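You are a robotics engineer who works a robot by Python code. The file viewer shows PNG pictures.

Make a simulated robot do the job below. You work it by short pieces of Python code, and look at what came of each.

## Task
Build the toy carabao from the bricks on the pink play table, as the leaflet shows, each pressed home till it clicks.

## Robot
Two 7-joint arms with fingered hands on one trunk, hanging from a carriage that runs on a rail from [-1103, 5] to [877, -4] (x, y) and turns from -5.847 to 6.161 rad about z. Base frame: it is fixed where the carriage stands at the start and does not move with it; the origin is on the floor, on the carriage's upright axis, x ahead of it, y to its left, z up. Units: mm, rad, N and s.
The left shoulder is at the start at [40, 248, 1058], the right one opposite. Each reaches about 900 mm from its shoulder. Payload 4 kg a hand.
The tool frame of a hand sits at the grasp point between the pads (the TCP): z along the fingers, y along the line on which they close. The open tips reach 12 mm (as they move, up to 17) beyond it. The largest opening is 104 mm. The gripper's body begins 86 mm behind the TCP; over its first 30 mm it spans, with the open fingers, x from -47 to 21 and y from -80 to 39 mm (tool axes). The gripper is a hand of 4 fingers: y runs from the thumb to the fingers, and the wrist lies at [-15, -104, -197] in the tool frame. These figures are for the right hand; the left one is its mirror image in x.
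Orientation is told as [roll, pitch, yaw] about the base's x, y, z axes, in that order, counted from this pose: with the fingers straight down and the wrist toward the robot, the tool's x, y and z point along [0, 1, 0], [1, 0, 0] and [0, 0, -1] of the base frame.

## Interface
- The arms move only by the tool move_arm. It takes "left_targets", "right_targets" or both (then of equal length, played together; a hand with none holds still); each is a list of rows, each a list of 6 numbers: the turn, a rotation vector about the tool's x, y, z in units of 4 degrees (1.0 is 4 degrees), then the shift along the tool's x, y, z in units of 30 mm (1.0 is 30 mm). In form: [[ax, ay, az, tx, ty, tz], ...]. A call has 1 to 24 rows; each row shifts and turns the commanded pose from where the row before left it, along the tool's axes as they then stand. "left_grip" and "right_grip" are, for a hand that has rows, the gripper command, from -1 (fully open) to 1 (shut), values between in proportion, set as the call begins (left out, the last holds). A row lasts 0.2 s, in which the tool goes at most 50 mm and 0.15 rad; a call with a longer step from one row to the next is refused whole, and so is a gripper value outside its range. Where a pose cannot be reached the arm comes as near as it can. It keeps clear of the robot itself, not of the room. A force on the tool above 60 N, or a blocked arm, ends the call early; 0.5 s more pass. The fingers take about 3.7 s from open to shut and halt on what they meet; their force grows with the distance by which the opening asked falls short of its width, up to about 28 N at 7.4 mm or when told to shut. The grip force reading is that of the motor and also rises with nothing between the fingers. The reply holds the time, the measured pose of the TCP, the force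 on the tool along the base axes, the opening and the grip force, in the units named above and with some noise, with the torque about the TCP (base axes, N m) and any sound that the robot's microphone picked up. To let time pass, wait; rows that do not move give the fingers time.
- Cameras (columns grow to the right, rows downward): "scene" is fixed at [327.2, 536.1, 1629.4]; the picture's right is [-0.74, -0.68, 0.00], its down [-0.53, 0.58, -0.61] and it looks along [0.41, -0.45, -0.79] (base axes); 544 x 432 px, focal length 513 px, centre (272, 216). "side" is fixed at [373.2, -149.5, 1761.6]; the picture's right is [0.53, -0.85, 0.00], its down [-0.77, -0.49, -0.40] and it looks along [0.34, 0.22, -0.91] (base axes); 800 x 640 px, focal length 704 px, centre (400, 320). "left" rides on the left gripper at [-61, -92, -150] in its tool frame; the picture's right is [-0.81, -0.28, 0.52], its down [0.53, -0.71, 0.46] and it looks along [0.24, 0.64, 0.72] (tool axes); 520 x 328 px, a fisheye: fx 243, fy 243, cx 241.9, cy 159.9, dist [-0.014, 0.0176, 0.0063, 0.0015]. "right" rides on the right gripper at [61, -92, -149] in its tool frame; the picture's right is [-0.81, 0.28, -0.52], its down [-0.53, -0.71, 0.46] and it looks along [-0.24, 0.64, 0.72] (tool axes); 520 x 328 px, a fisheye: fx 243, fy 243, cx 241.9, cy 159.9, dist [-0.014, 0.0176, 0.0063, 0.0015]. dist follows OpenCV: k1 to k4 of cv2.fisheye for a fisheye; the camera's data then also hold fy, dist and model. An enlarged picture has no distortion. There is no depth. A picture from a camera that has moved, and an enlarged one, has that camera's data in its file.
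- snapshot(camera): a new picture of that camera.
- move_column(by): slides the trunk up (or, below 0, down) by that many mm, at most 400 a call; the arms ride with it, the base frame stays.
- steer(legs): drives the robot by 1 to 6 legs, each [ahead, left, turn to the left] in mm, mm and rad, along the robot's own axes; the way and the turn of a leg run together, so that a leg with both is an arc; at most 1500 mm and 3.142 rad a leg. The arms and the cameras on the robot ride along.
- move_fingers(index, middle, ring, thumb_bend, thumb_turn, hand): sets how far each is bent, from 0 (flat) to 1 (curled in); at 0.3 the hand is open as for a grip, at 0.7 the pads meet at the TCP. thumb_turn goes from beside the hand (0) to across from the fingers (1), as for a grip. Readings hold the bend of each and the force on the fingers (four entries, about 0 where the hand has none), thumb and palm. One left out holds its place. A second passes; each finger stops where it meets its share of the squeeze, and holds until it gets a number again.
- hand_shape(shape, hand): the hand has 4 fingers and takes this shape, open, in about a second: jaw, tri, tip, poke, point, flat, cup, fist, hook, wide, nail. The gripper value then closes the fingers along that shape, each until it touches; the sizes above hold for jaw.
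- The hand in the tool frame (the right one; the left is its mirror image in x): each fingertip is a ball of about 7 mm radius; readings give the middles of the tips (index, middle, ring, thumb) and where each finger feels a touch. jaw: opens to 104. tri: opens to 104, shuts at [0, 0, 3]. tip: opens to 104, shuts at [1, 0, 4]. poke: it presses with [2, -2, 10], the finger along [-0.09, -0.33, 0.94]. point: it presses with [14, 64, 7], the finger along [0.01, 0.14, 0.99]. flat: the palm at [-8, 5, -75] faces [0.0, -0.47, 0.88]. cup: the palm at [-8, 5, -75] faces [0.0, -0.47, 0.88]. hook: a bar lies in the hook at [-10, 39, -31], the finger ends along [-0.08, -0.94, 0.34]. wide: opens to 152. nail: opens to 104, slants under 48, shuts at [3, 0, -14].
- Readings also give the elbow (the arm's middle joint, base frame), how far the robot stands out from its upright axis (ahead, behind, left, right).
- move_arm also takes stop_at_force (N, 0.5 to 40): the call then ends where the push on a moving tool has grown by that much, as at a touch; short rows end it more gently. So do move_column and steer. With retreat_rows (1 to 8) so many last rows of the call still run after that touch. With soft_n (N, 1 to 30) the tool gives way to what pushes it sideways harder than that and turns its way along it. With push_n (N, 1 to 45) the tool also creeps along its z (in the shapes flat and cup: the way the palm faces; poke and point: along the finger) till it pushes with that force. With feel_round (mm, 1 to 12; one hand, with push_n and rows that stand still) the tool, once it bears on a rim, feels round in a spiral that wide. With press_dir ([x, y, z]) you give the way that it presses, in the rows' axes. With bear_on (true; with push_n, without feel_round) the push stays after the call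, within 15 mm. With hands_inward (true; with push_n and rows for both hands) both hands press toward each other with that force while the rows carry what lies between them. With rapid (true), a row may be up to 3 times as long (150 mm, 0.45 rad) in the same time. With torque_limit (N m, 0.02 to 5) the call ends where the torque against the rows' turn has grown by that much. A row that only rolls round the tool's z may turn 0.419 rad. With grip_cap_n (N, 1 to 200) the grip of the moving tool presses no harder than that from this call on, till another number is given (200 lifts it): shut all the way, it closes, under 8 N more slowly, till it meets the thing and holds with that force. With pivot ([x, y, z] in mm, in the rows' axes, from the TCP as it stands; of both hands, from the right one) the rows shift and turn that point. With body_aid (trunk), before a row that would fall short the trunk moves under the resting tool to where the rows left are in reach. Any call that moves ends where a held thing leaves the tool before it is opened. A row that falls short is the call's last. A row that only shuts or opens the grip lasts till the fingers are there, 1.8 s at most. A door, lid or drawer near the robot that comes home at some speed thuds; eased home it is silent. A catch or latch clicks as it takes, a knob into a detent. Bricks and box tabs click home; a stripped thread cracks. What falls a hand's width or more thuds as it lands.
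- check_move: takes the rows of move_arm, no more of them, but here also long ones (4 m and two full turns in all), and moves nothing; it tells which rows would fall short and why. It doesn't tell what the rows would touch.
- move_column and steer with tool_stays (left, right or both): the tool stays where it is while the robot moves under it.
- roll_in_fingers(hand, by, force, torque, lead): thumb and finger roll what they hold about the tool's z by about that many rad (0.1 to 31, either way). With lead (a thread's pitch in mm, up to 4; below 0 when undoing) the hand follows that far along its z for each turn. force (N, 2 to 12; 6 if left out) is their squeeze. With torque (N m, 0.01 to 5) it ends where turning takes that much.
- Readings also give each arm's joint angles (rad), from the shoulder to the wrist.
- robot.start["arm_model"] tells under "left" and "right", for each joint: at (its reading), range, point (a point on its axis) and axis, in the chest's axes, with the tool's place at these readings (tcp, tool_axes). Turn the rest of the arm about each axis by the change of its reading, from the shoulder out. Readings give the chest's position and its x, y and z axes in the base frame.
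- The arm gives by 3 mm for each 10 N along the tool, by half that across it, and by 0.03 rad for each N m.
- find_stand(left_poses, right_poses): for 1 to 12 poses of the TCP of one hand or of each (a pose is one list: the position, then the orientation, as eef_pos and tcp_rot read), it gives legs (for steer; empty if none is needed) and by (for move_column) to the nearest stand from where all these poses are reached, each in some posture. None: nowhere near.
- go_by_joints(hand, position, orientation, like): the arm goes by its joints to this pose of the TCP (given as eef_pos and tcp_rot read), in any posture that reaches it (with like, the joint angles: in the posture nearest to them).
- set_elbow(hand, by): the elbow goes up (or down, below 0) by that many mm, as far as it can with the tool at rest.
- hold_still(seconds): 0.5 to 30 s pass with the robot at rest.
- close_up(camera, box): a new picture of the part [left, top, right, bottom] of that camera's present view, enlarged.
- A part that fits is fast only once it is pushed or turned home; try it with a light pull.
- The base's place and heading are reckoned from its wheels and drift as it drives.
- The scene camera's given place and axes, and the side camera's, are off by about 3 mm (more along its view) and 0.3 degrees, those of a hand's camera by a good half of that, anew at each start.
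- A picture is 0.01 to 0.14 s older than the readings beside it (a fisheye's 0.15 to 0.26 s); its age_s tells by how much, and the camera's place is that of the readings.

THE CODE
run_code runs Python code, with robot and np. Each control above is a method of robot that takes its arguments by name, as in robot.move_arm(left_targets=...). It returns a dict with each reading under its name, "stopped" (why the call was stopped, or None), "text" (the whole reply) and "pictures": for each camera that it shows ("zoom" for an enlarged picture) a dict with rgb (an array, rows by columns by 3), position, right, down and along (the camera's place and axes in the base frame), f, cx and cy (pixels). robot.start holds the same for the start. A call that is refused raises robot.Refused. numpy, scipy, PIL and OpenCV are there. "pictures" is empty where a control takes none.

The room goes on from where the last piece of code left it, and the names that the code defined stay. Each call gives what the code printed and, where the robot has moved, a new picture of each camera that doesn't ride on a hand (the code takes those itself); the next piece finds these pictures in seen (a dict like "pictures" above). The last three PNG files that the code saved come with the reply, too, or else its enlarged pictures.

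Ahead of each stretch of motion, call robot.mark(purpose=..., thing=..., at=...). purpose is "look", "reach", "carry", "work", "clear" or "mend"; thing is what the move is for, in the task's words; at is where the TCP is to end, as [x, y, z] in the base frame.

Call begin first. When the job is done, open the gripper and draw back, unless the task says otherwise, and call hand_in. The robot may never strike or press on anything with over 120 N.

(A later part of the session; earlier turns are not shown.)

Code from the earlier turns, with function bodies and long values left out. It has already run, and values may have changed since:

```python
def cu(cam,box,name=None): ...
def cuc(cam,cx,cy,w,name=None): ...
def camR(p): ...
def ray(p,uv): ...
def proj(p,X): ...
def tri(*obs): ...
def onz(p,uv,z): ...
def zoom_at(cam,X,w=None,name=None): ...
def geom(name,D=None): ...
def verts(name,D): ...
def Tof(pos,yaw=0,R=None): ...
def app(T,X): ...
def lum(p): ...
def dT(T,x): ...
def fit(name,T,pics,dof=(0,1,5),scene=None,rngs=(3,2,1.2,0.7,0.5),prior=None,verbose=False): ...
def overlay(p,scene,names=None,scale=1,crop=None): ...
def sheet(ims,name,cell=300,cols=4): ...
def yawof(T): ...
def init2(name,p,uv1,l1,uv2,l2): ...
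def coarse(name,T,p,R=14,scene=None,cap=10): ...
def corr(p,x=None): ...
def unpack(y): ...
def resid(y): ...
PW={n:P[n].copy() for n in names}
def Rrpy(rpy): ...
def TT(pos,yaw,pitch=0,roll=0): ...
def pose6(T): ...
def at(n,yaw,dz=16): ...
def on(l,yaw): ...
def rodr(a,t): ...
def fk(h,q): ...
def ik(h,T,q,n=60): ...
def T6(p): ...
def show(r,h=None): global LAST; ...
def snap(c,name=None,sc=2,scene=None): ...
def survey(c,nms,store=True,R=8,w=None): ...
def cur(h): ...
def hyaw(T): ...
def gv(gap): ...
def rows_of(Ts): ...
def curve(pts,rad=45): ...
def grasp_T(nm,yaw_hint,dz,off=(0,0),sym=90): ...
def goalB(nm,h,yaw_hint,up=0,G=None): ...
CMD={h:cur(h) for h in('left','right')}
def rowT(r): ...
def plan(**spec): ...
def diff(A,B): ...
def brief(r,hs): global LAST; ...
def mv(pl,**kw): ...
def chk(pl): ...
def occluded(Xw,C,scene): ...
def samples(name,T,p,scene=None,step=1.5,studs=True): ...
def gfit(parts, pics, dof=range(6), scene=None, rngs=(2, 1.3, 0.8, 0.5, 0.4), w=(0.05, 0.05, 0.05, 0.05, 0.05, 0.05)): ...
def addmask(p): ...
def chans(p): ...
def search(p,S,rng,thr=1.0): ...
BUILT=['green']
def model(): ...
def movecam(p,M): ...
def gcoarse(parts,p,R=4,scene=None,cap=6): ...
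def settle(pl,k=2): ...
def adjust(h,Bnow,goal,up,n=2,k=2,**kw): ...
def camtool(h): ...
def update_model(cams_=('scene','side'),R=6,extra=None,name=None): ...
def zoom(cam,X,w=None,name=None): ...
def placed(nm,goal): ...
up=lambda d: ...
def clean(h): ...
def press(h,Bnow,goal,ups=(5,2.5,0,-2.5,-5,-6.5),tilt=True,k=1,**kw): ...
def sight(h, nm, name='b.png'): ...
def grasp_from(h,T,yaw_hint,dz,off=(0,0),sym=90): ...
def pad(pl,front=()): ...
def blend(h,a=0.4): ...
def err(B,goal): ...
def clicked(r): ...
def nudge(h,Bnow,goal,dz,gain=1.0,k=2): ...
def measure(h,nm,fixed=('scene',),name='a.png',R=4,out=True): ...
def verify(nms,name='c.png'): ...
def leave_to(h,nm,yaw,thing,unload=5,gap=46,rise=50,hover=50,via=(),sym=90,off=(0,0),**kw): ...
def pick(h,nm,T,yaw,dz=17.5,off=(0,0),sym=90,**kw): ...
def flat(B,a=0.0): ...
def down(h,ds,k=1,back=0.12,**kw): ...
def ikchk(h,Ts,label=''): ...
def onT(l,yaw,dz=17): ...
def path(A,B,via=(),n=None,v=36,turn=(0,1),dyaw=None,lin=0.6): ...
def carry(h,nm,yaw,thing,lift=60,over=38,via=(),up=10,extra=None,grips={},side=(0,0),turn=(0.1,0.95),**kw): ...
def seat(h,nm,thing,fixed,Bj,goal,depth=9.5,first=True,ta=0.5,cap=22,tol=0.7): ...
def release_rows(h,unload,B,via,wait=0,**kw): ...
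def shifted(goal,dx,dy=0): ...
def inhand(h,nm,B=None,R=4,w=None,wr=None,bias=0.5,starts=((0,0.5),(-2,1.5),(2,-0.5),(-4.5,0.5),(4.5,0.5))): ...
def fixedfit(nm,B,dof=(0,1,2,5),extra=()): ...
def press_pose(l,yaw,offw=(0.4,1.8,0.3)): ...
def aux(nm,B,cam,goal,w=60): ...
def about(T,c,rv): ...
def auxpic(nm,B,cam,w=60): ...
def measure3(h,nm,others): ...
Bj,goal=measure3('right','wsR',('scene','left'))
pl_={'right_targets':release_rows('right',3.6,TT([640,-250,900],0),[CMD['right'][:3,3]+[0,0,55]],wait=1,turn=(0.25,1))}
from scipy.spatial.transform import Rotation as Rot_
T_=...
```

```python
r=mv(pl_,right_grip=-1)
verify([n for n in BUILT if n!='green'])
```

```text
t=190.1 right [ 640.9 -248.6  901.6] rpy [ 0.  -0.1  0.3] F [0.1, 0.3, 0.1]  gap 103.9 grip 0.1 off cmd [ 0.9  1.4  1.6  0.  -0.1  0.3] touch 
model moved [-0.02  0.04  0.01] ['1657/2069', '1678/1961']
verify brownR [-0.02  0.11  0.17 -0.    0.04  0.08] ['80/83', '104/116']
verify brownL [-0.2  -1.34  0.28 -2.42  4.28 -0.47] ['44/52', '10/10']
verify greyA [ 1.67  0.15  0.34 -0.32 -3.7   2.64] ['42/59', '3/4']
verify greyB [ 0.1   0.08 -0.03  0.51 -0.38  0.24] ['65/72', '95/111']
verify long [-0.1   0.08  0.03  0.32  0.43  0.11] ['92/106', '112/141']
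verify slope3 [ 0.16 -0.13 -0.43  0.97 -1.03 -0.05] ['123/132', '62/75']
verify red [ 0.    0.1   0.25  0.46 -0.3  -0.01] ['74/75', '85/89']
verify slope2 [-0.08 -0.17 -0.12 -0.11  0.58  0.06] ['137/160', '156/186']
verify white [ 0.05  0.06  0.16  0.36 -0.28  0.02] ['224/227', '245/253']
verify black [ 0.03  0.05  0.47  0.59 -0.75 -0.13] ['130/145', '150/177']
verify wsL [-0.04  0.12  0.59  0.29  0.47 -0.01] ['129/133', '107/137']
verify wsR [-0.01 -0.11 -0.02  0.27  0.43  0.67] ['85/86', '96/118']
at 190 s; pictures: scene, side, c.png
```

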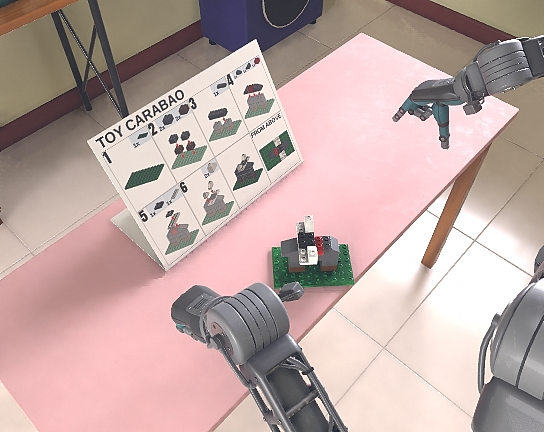

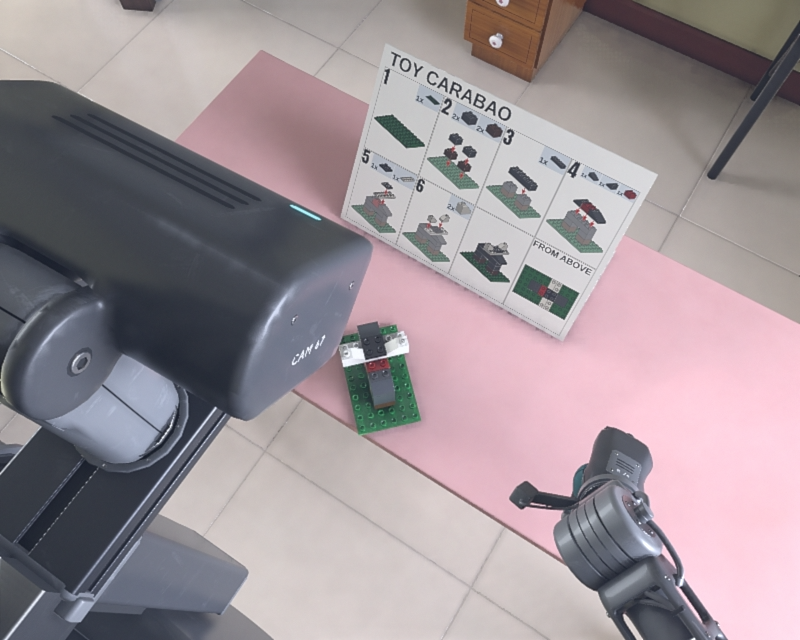

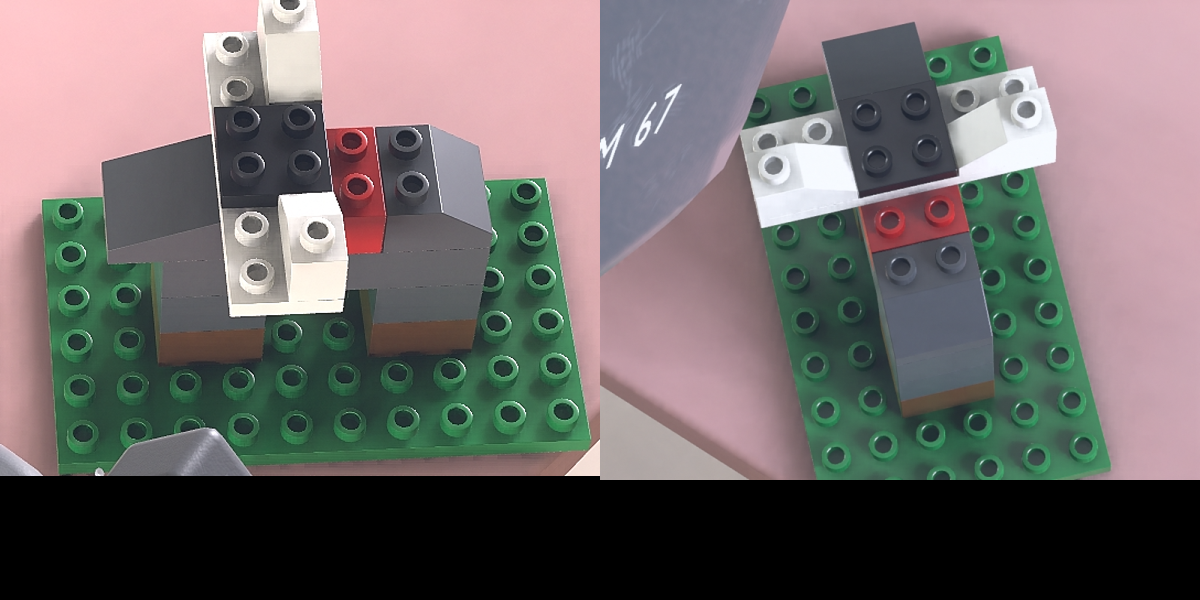

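```python
a=robot.close_up(camera='side',box=[450,225,525,290])['pictures']['zoom']['rgb']
b=robot.close_up(camera='side',box=[505,255,585,325])['pictures']['zoom']['rgb']
c=robot.close_up(camera='side',box=[395,195,480,270])['pictures']['zoom']['rgb']
d=robot.close_up(camera='side',box=[540,160,645,260])['pictures']['zoom']['rgb']
sheet([a,b,c,d],'a.png',700,2)
e=robot.close_up(camera='scene',box=[268,208,358,290])['pictures']['zoom']['rgb']
pL=zoom('left',app(PW['green'],[0,0,60]))
pR=zoom('right',app(PW['green'],[0,0,60]))
sheet([e,pL['rgb'],pR['rgb']],'b.png',700,3)
```

```text
at 190 s; pictures: a.png
```

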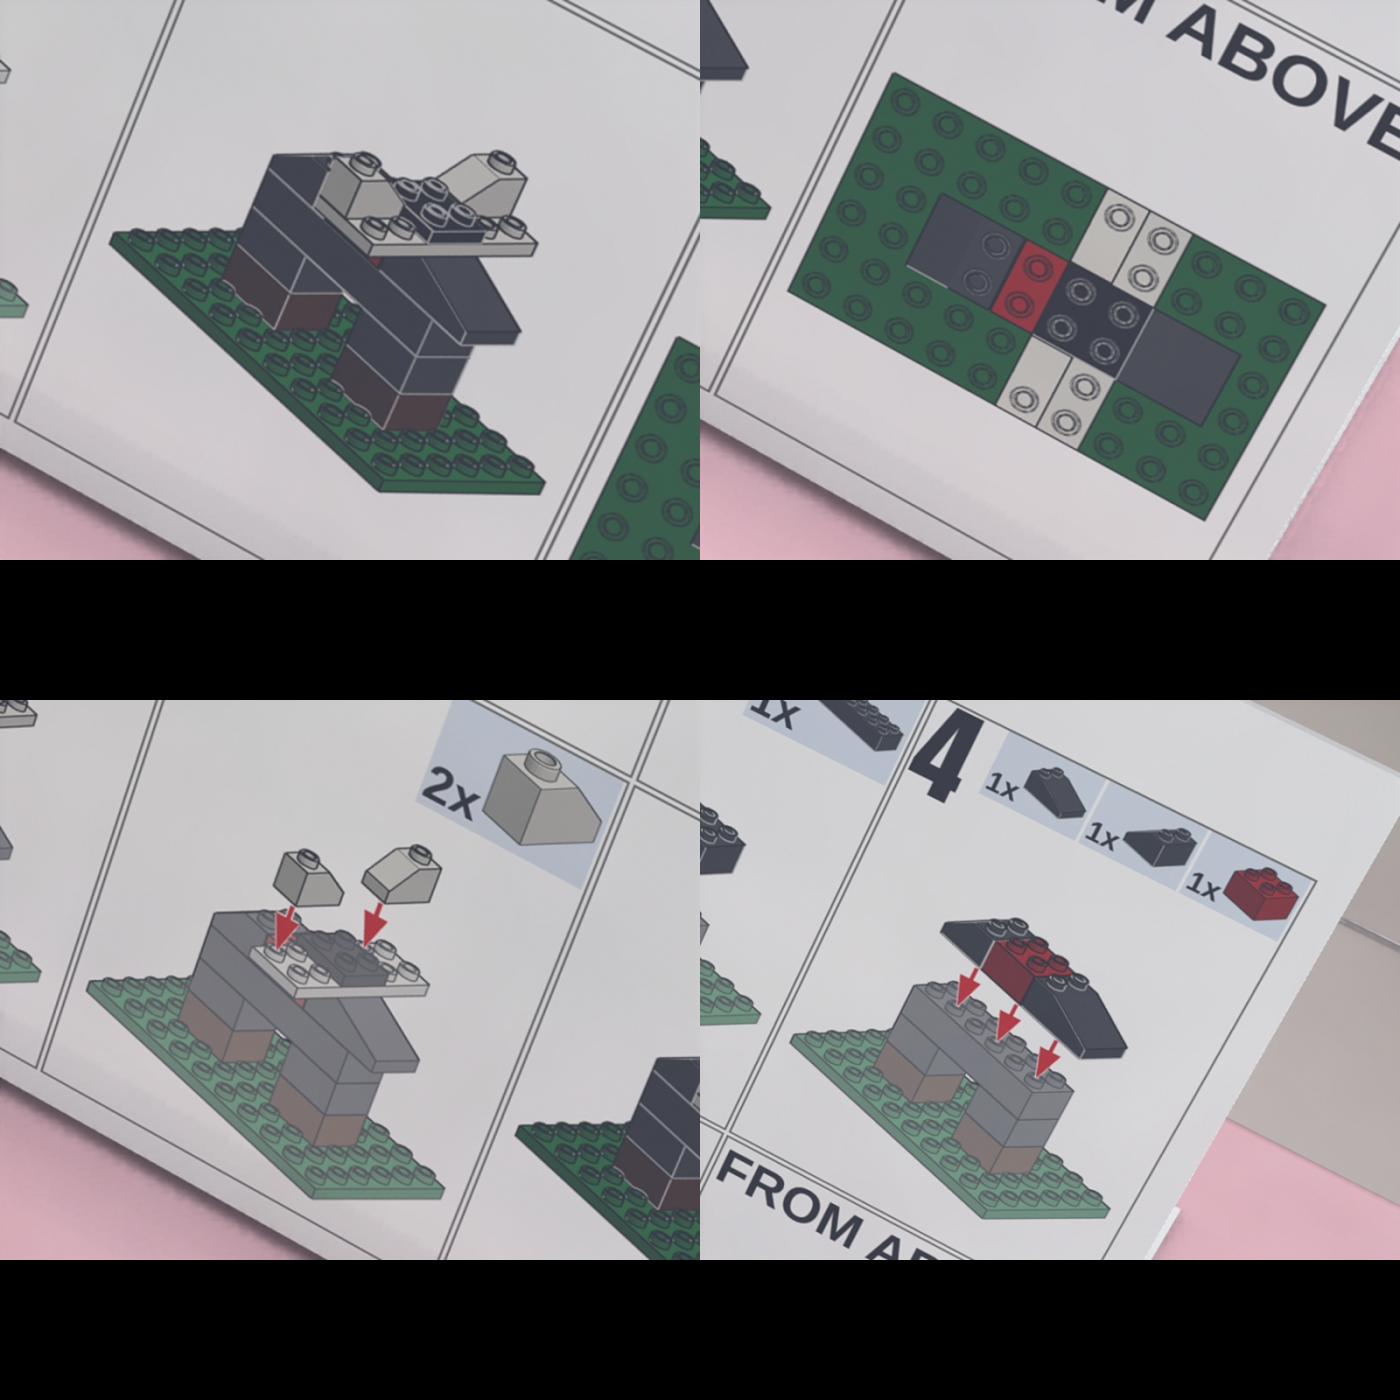

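```python
import os
print(os.getcwd(), [ (f,os.path.getsize(f)) for f in os.listdir('.') if f.endswith('.png')])
sheet([e,pL['rgb']],'c.png',800,2)
```

```text
/workdir/runs/start0 [('leaf.png', 644371), ('a.png', 1720875), ('c.png', 664628), ('scene.png', 602194), ('left.png', 328868), ('b.png', 1469420), ('right.png', 461580)]
at 190 s; pictures: c.png
```

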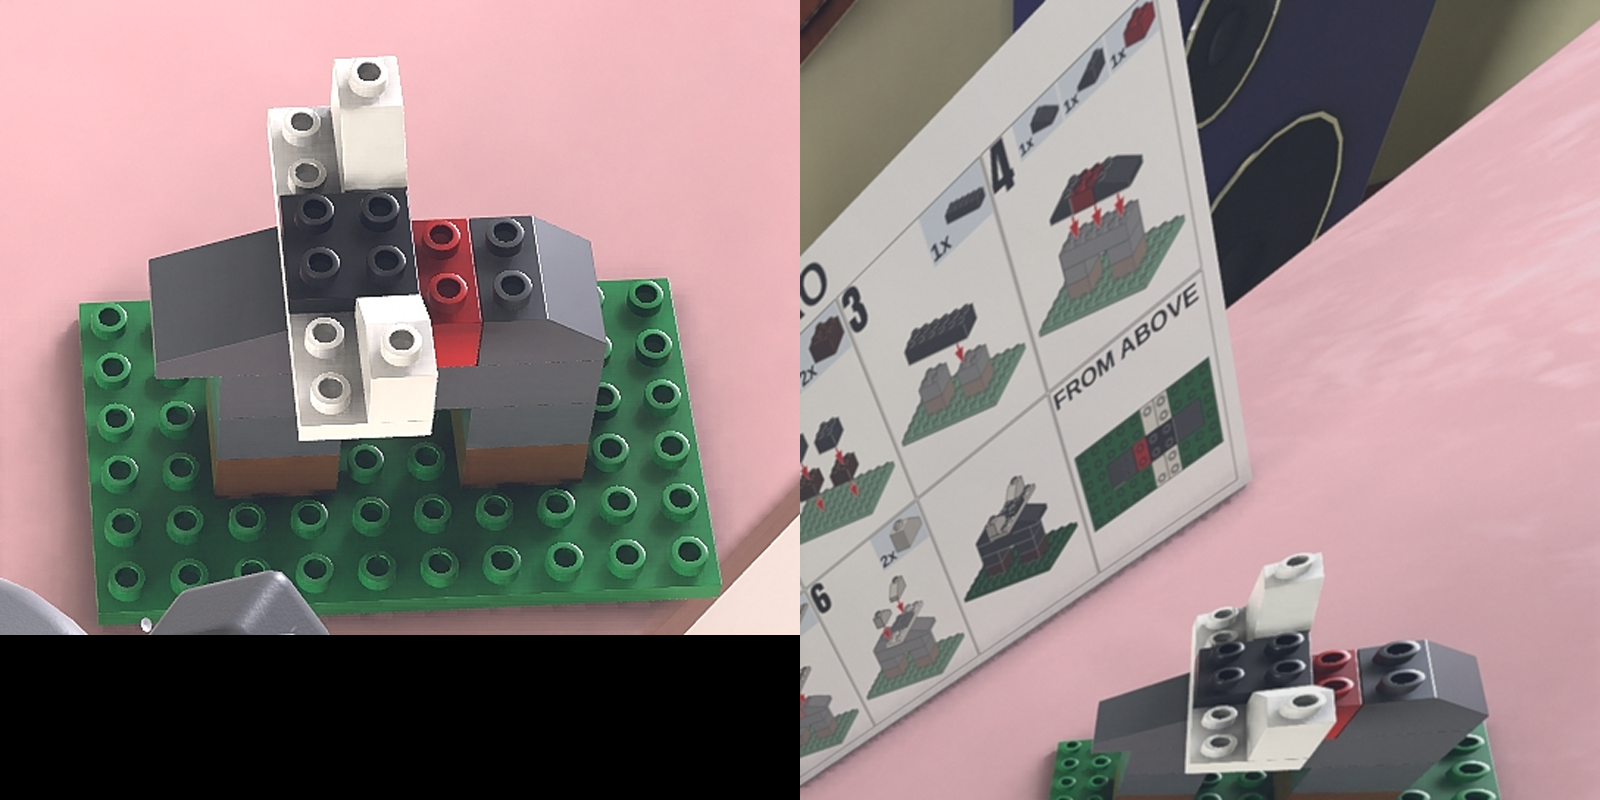

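Request:
hand_in()

```text
Handed in.
```

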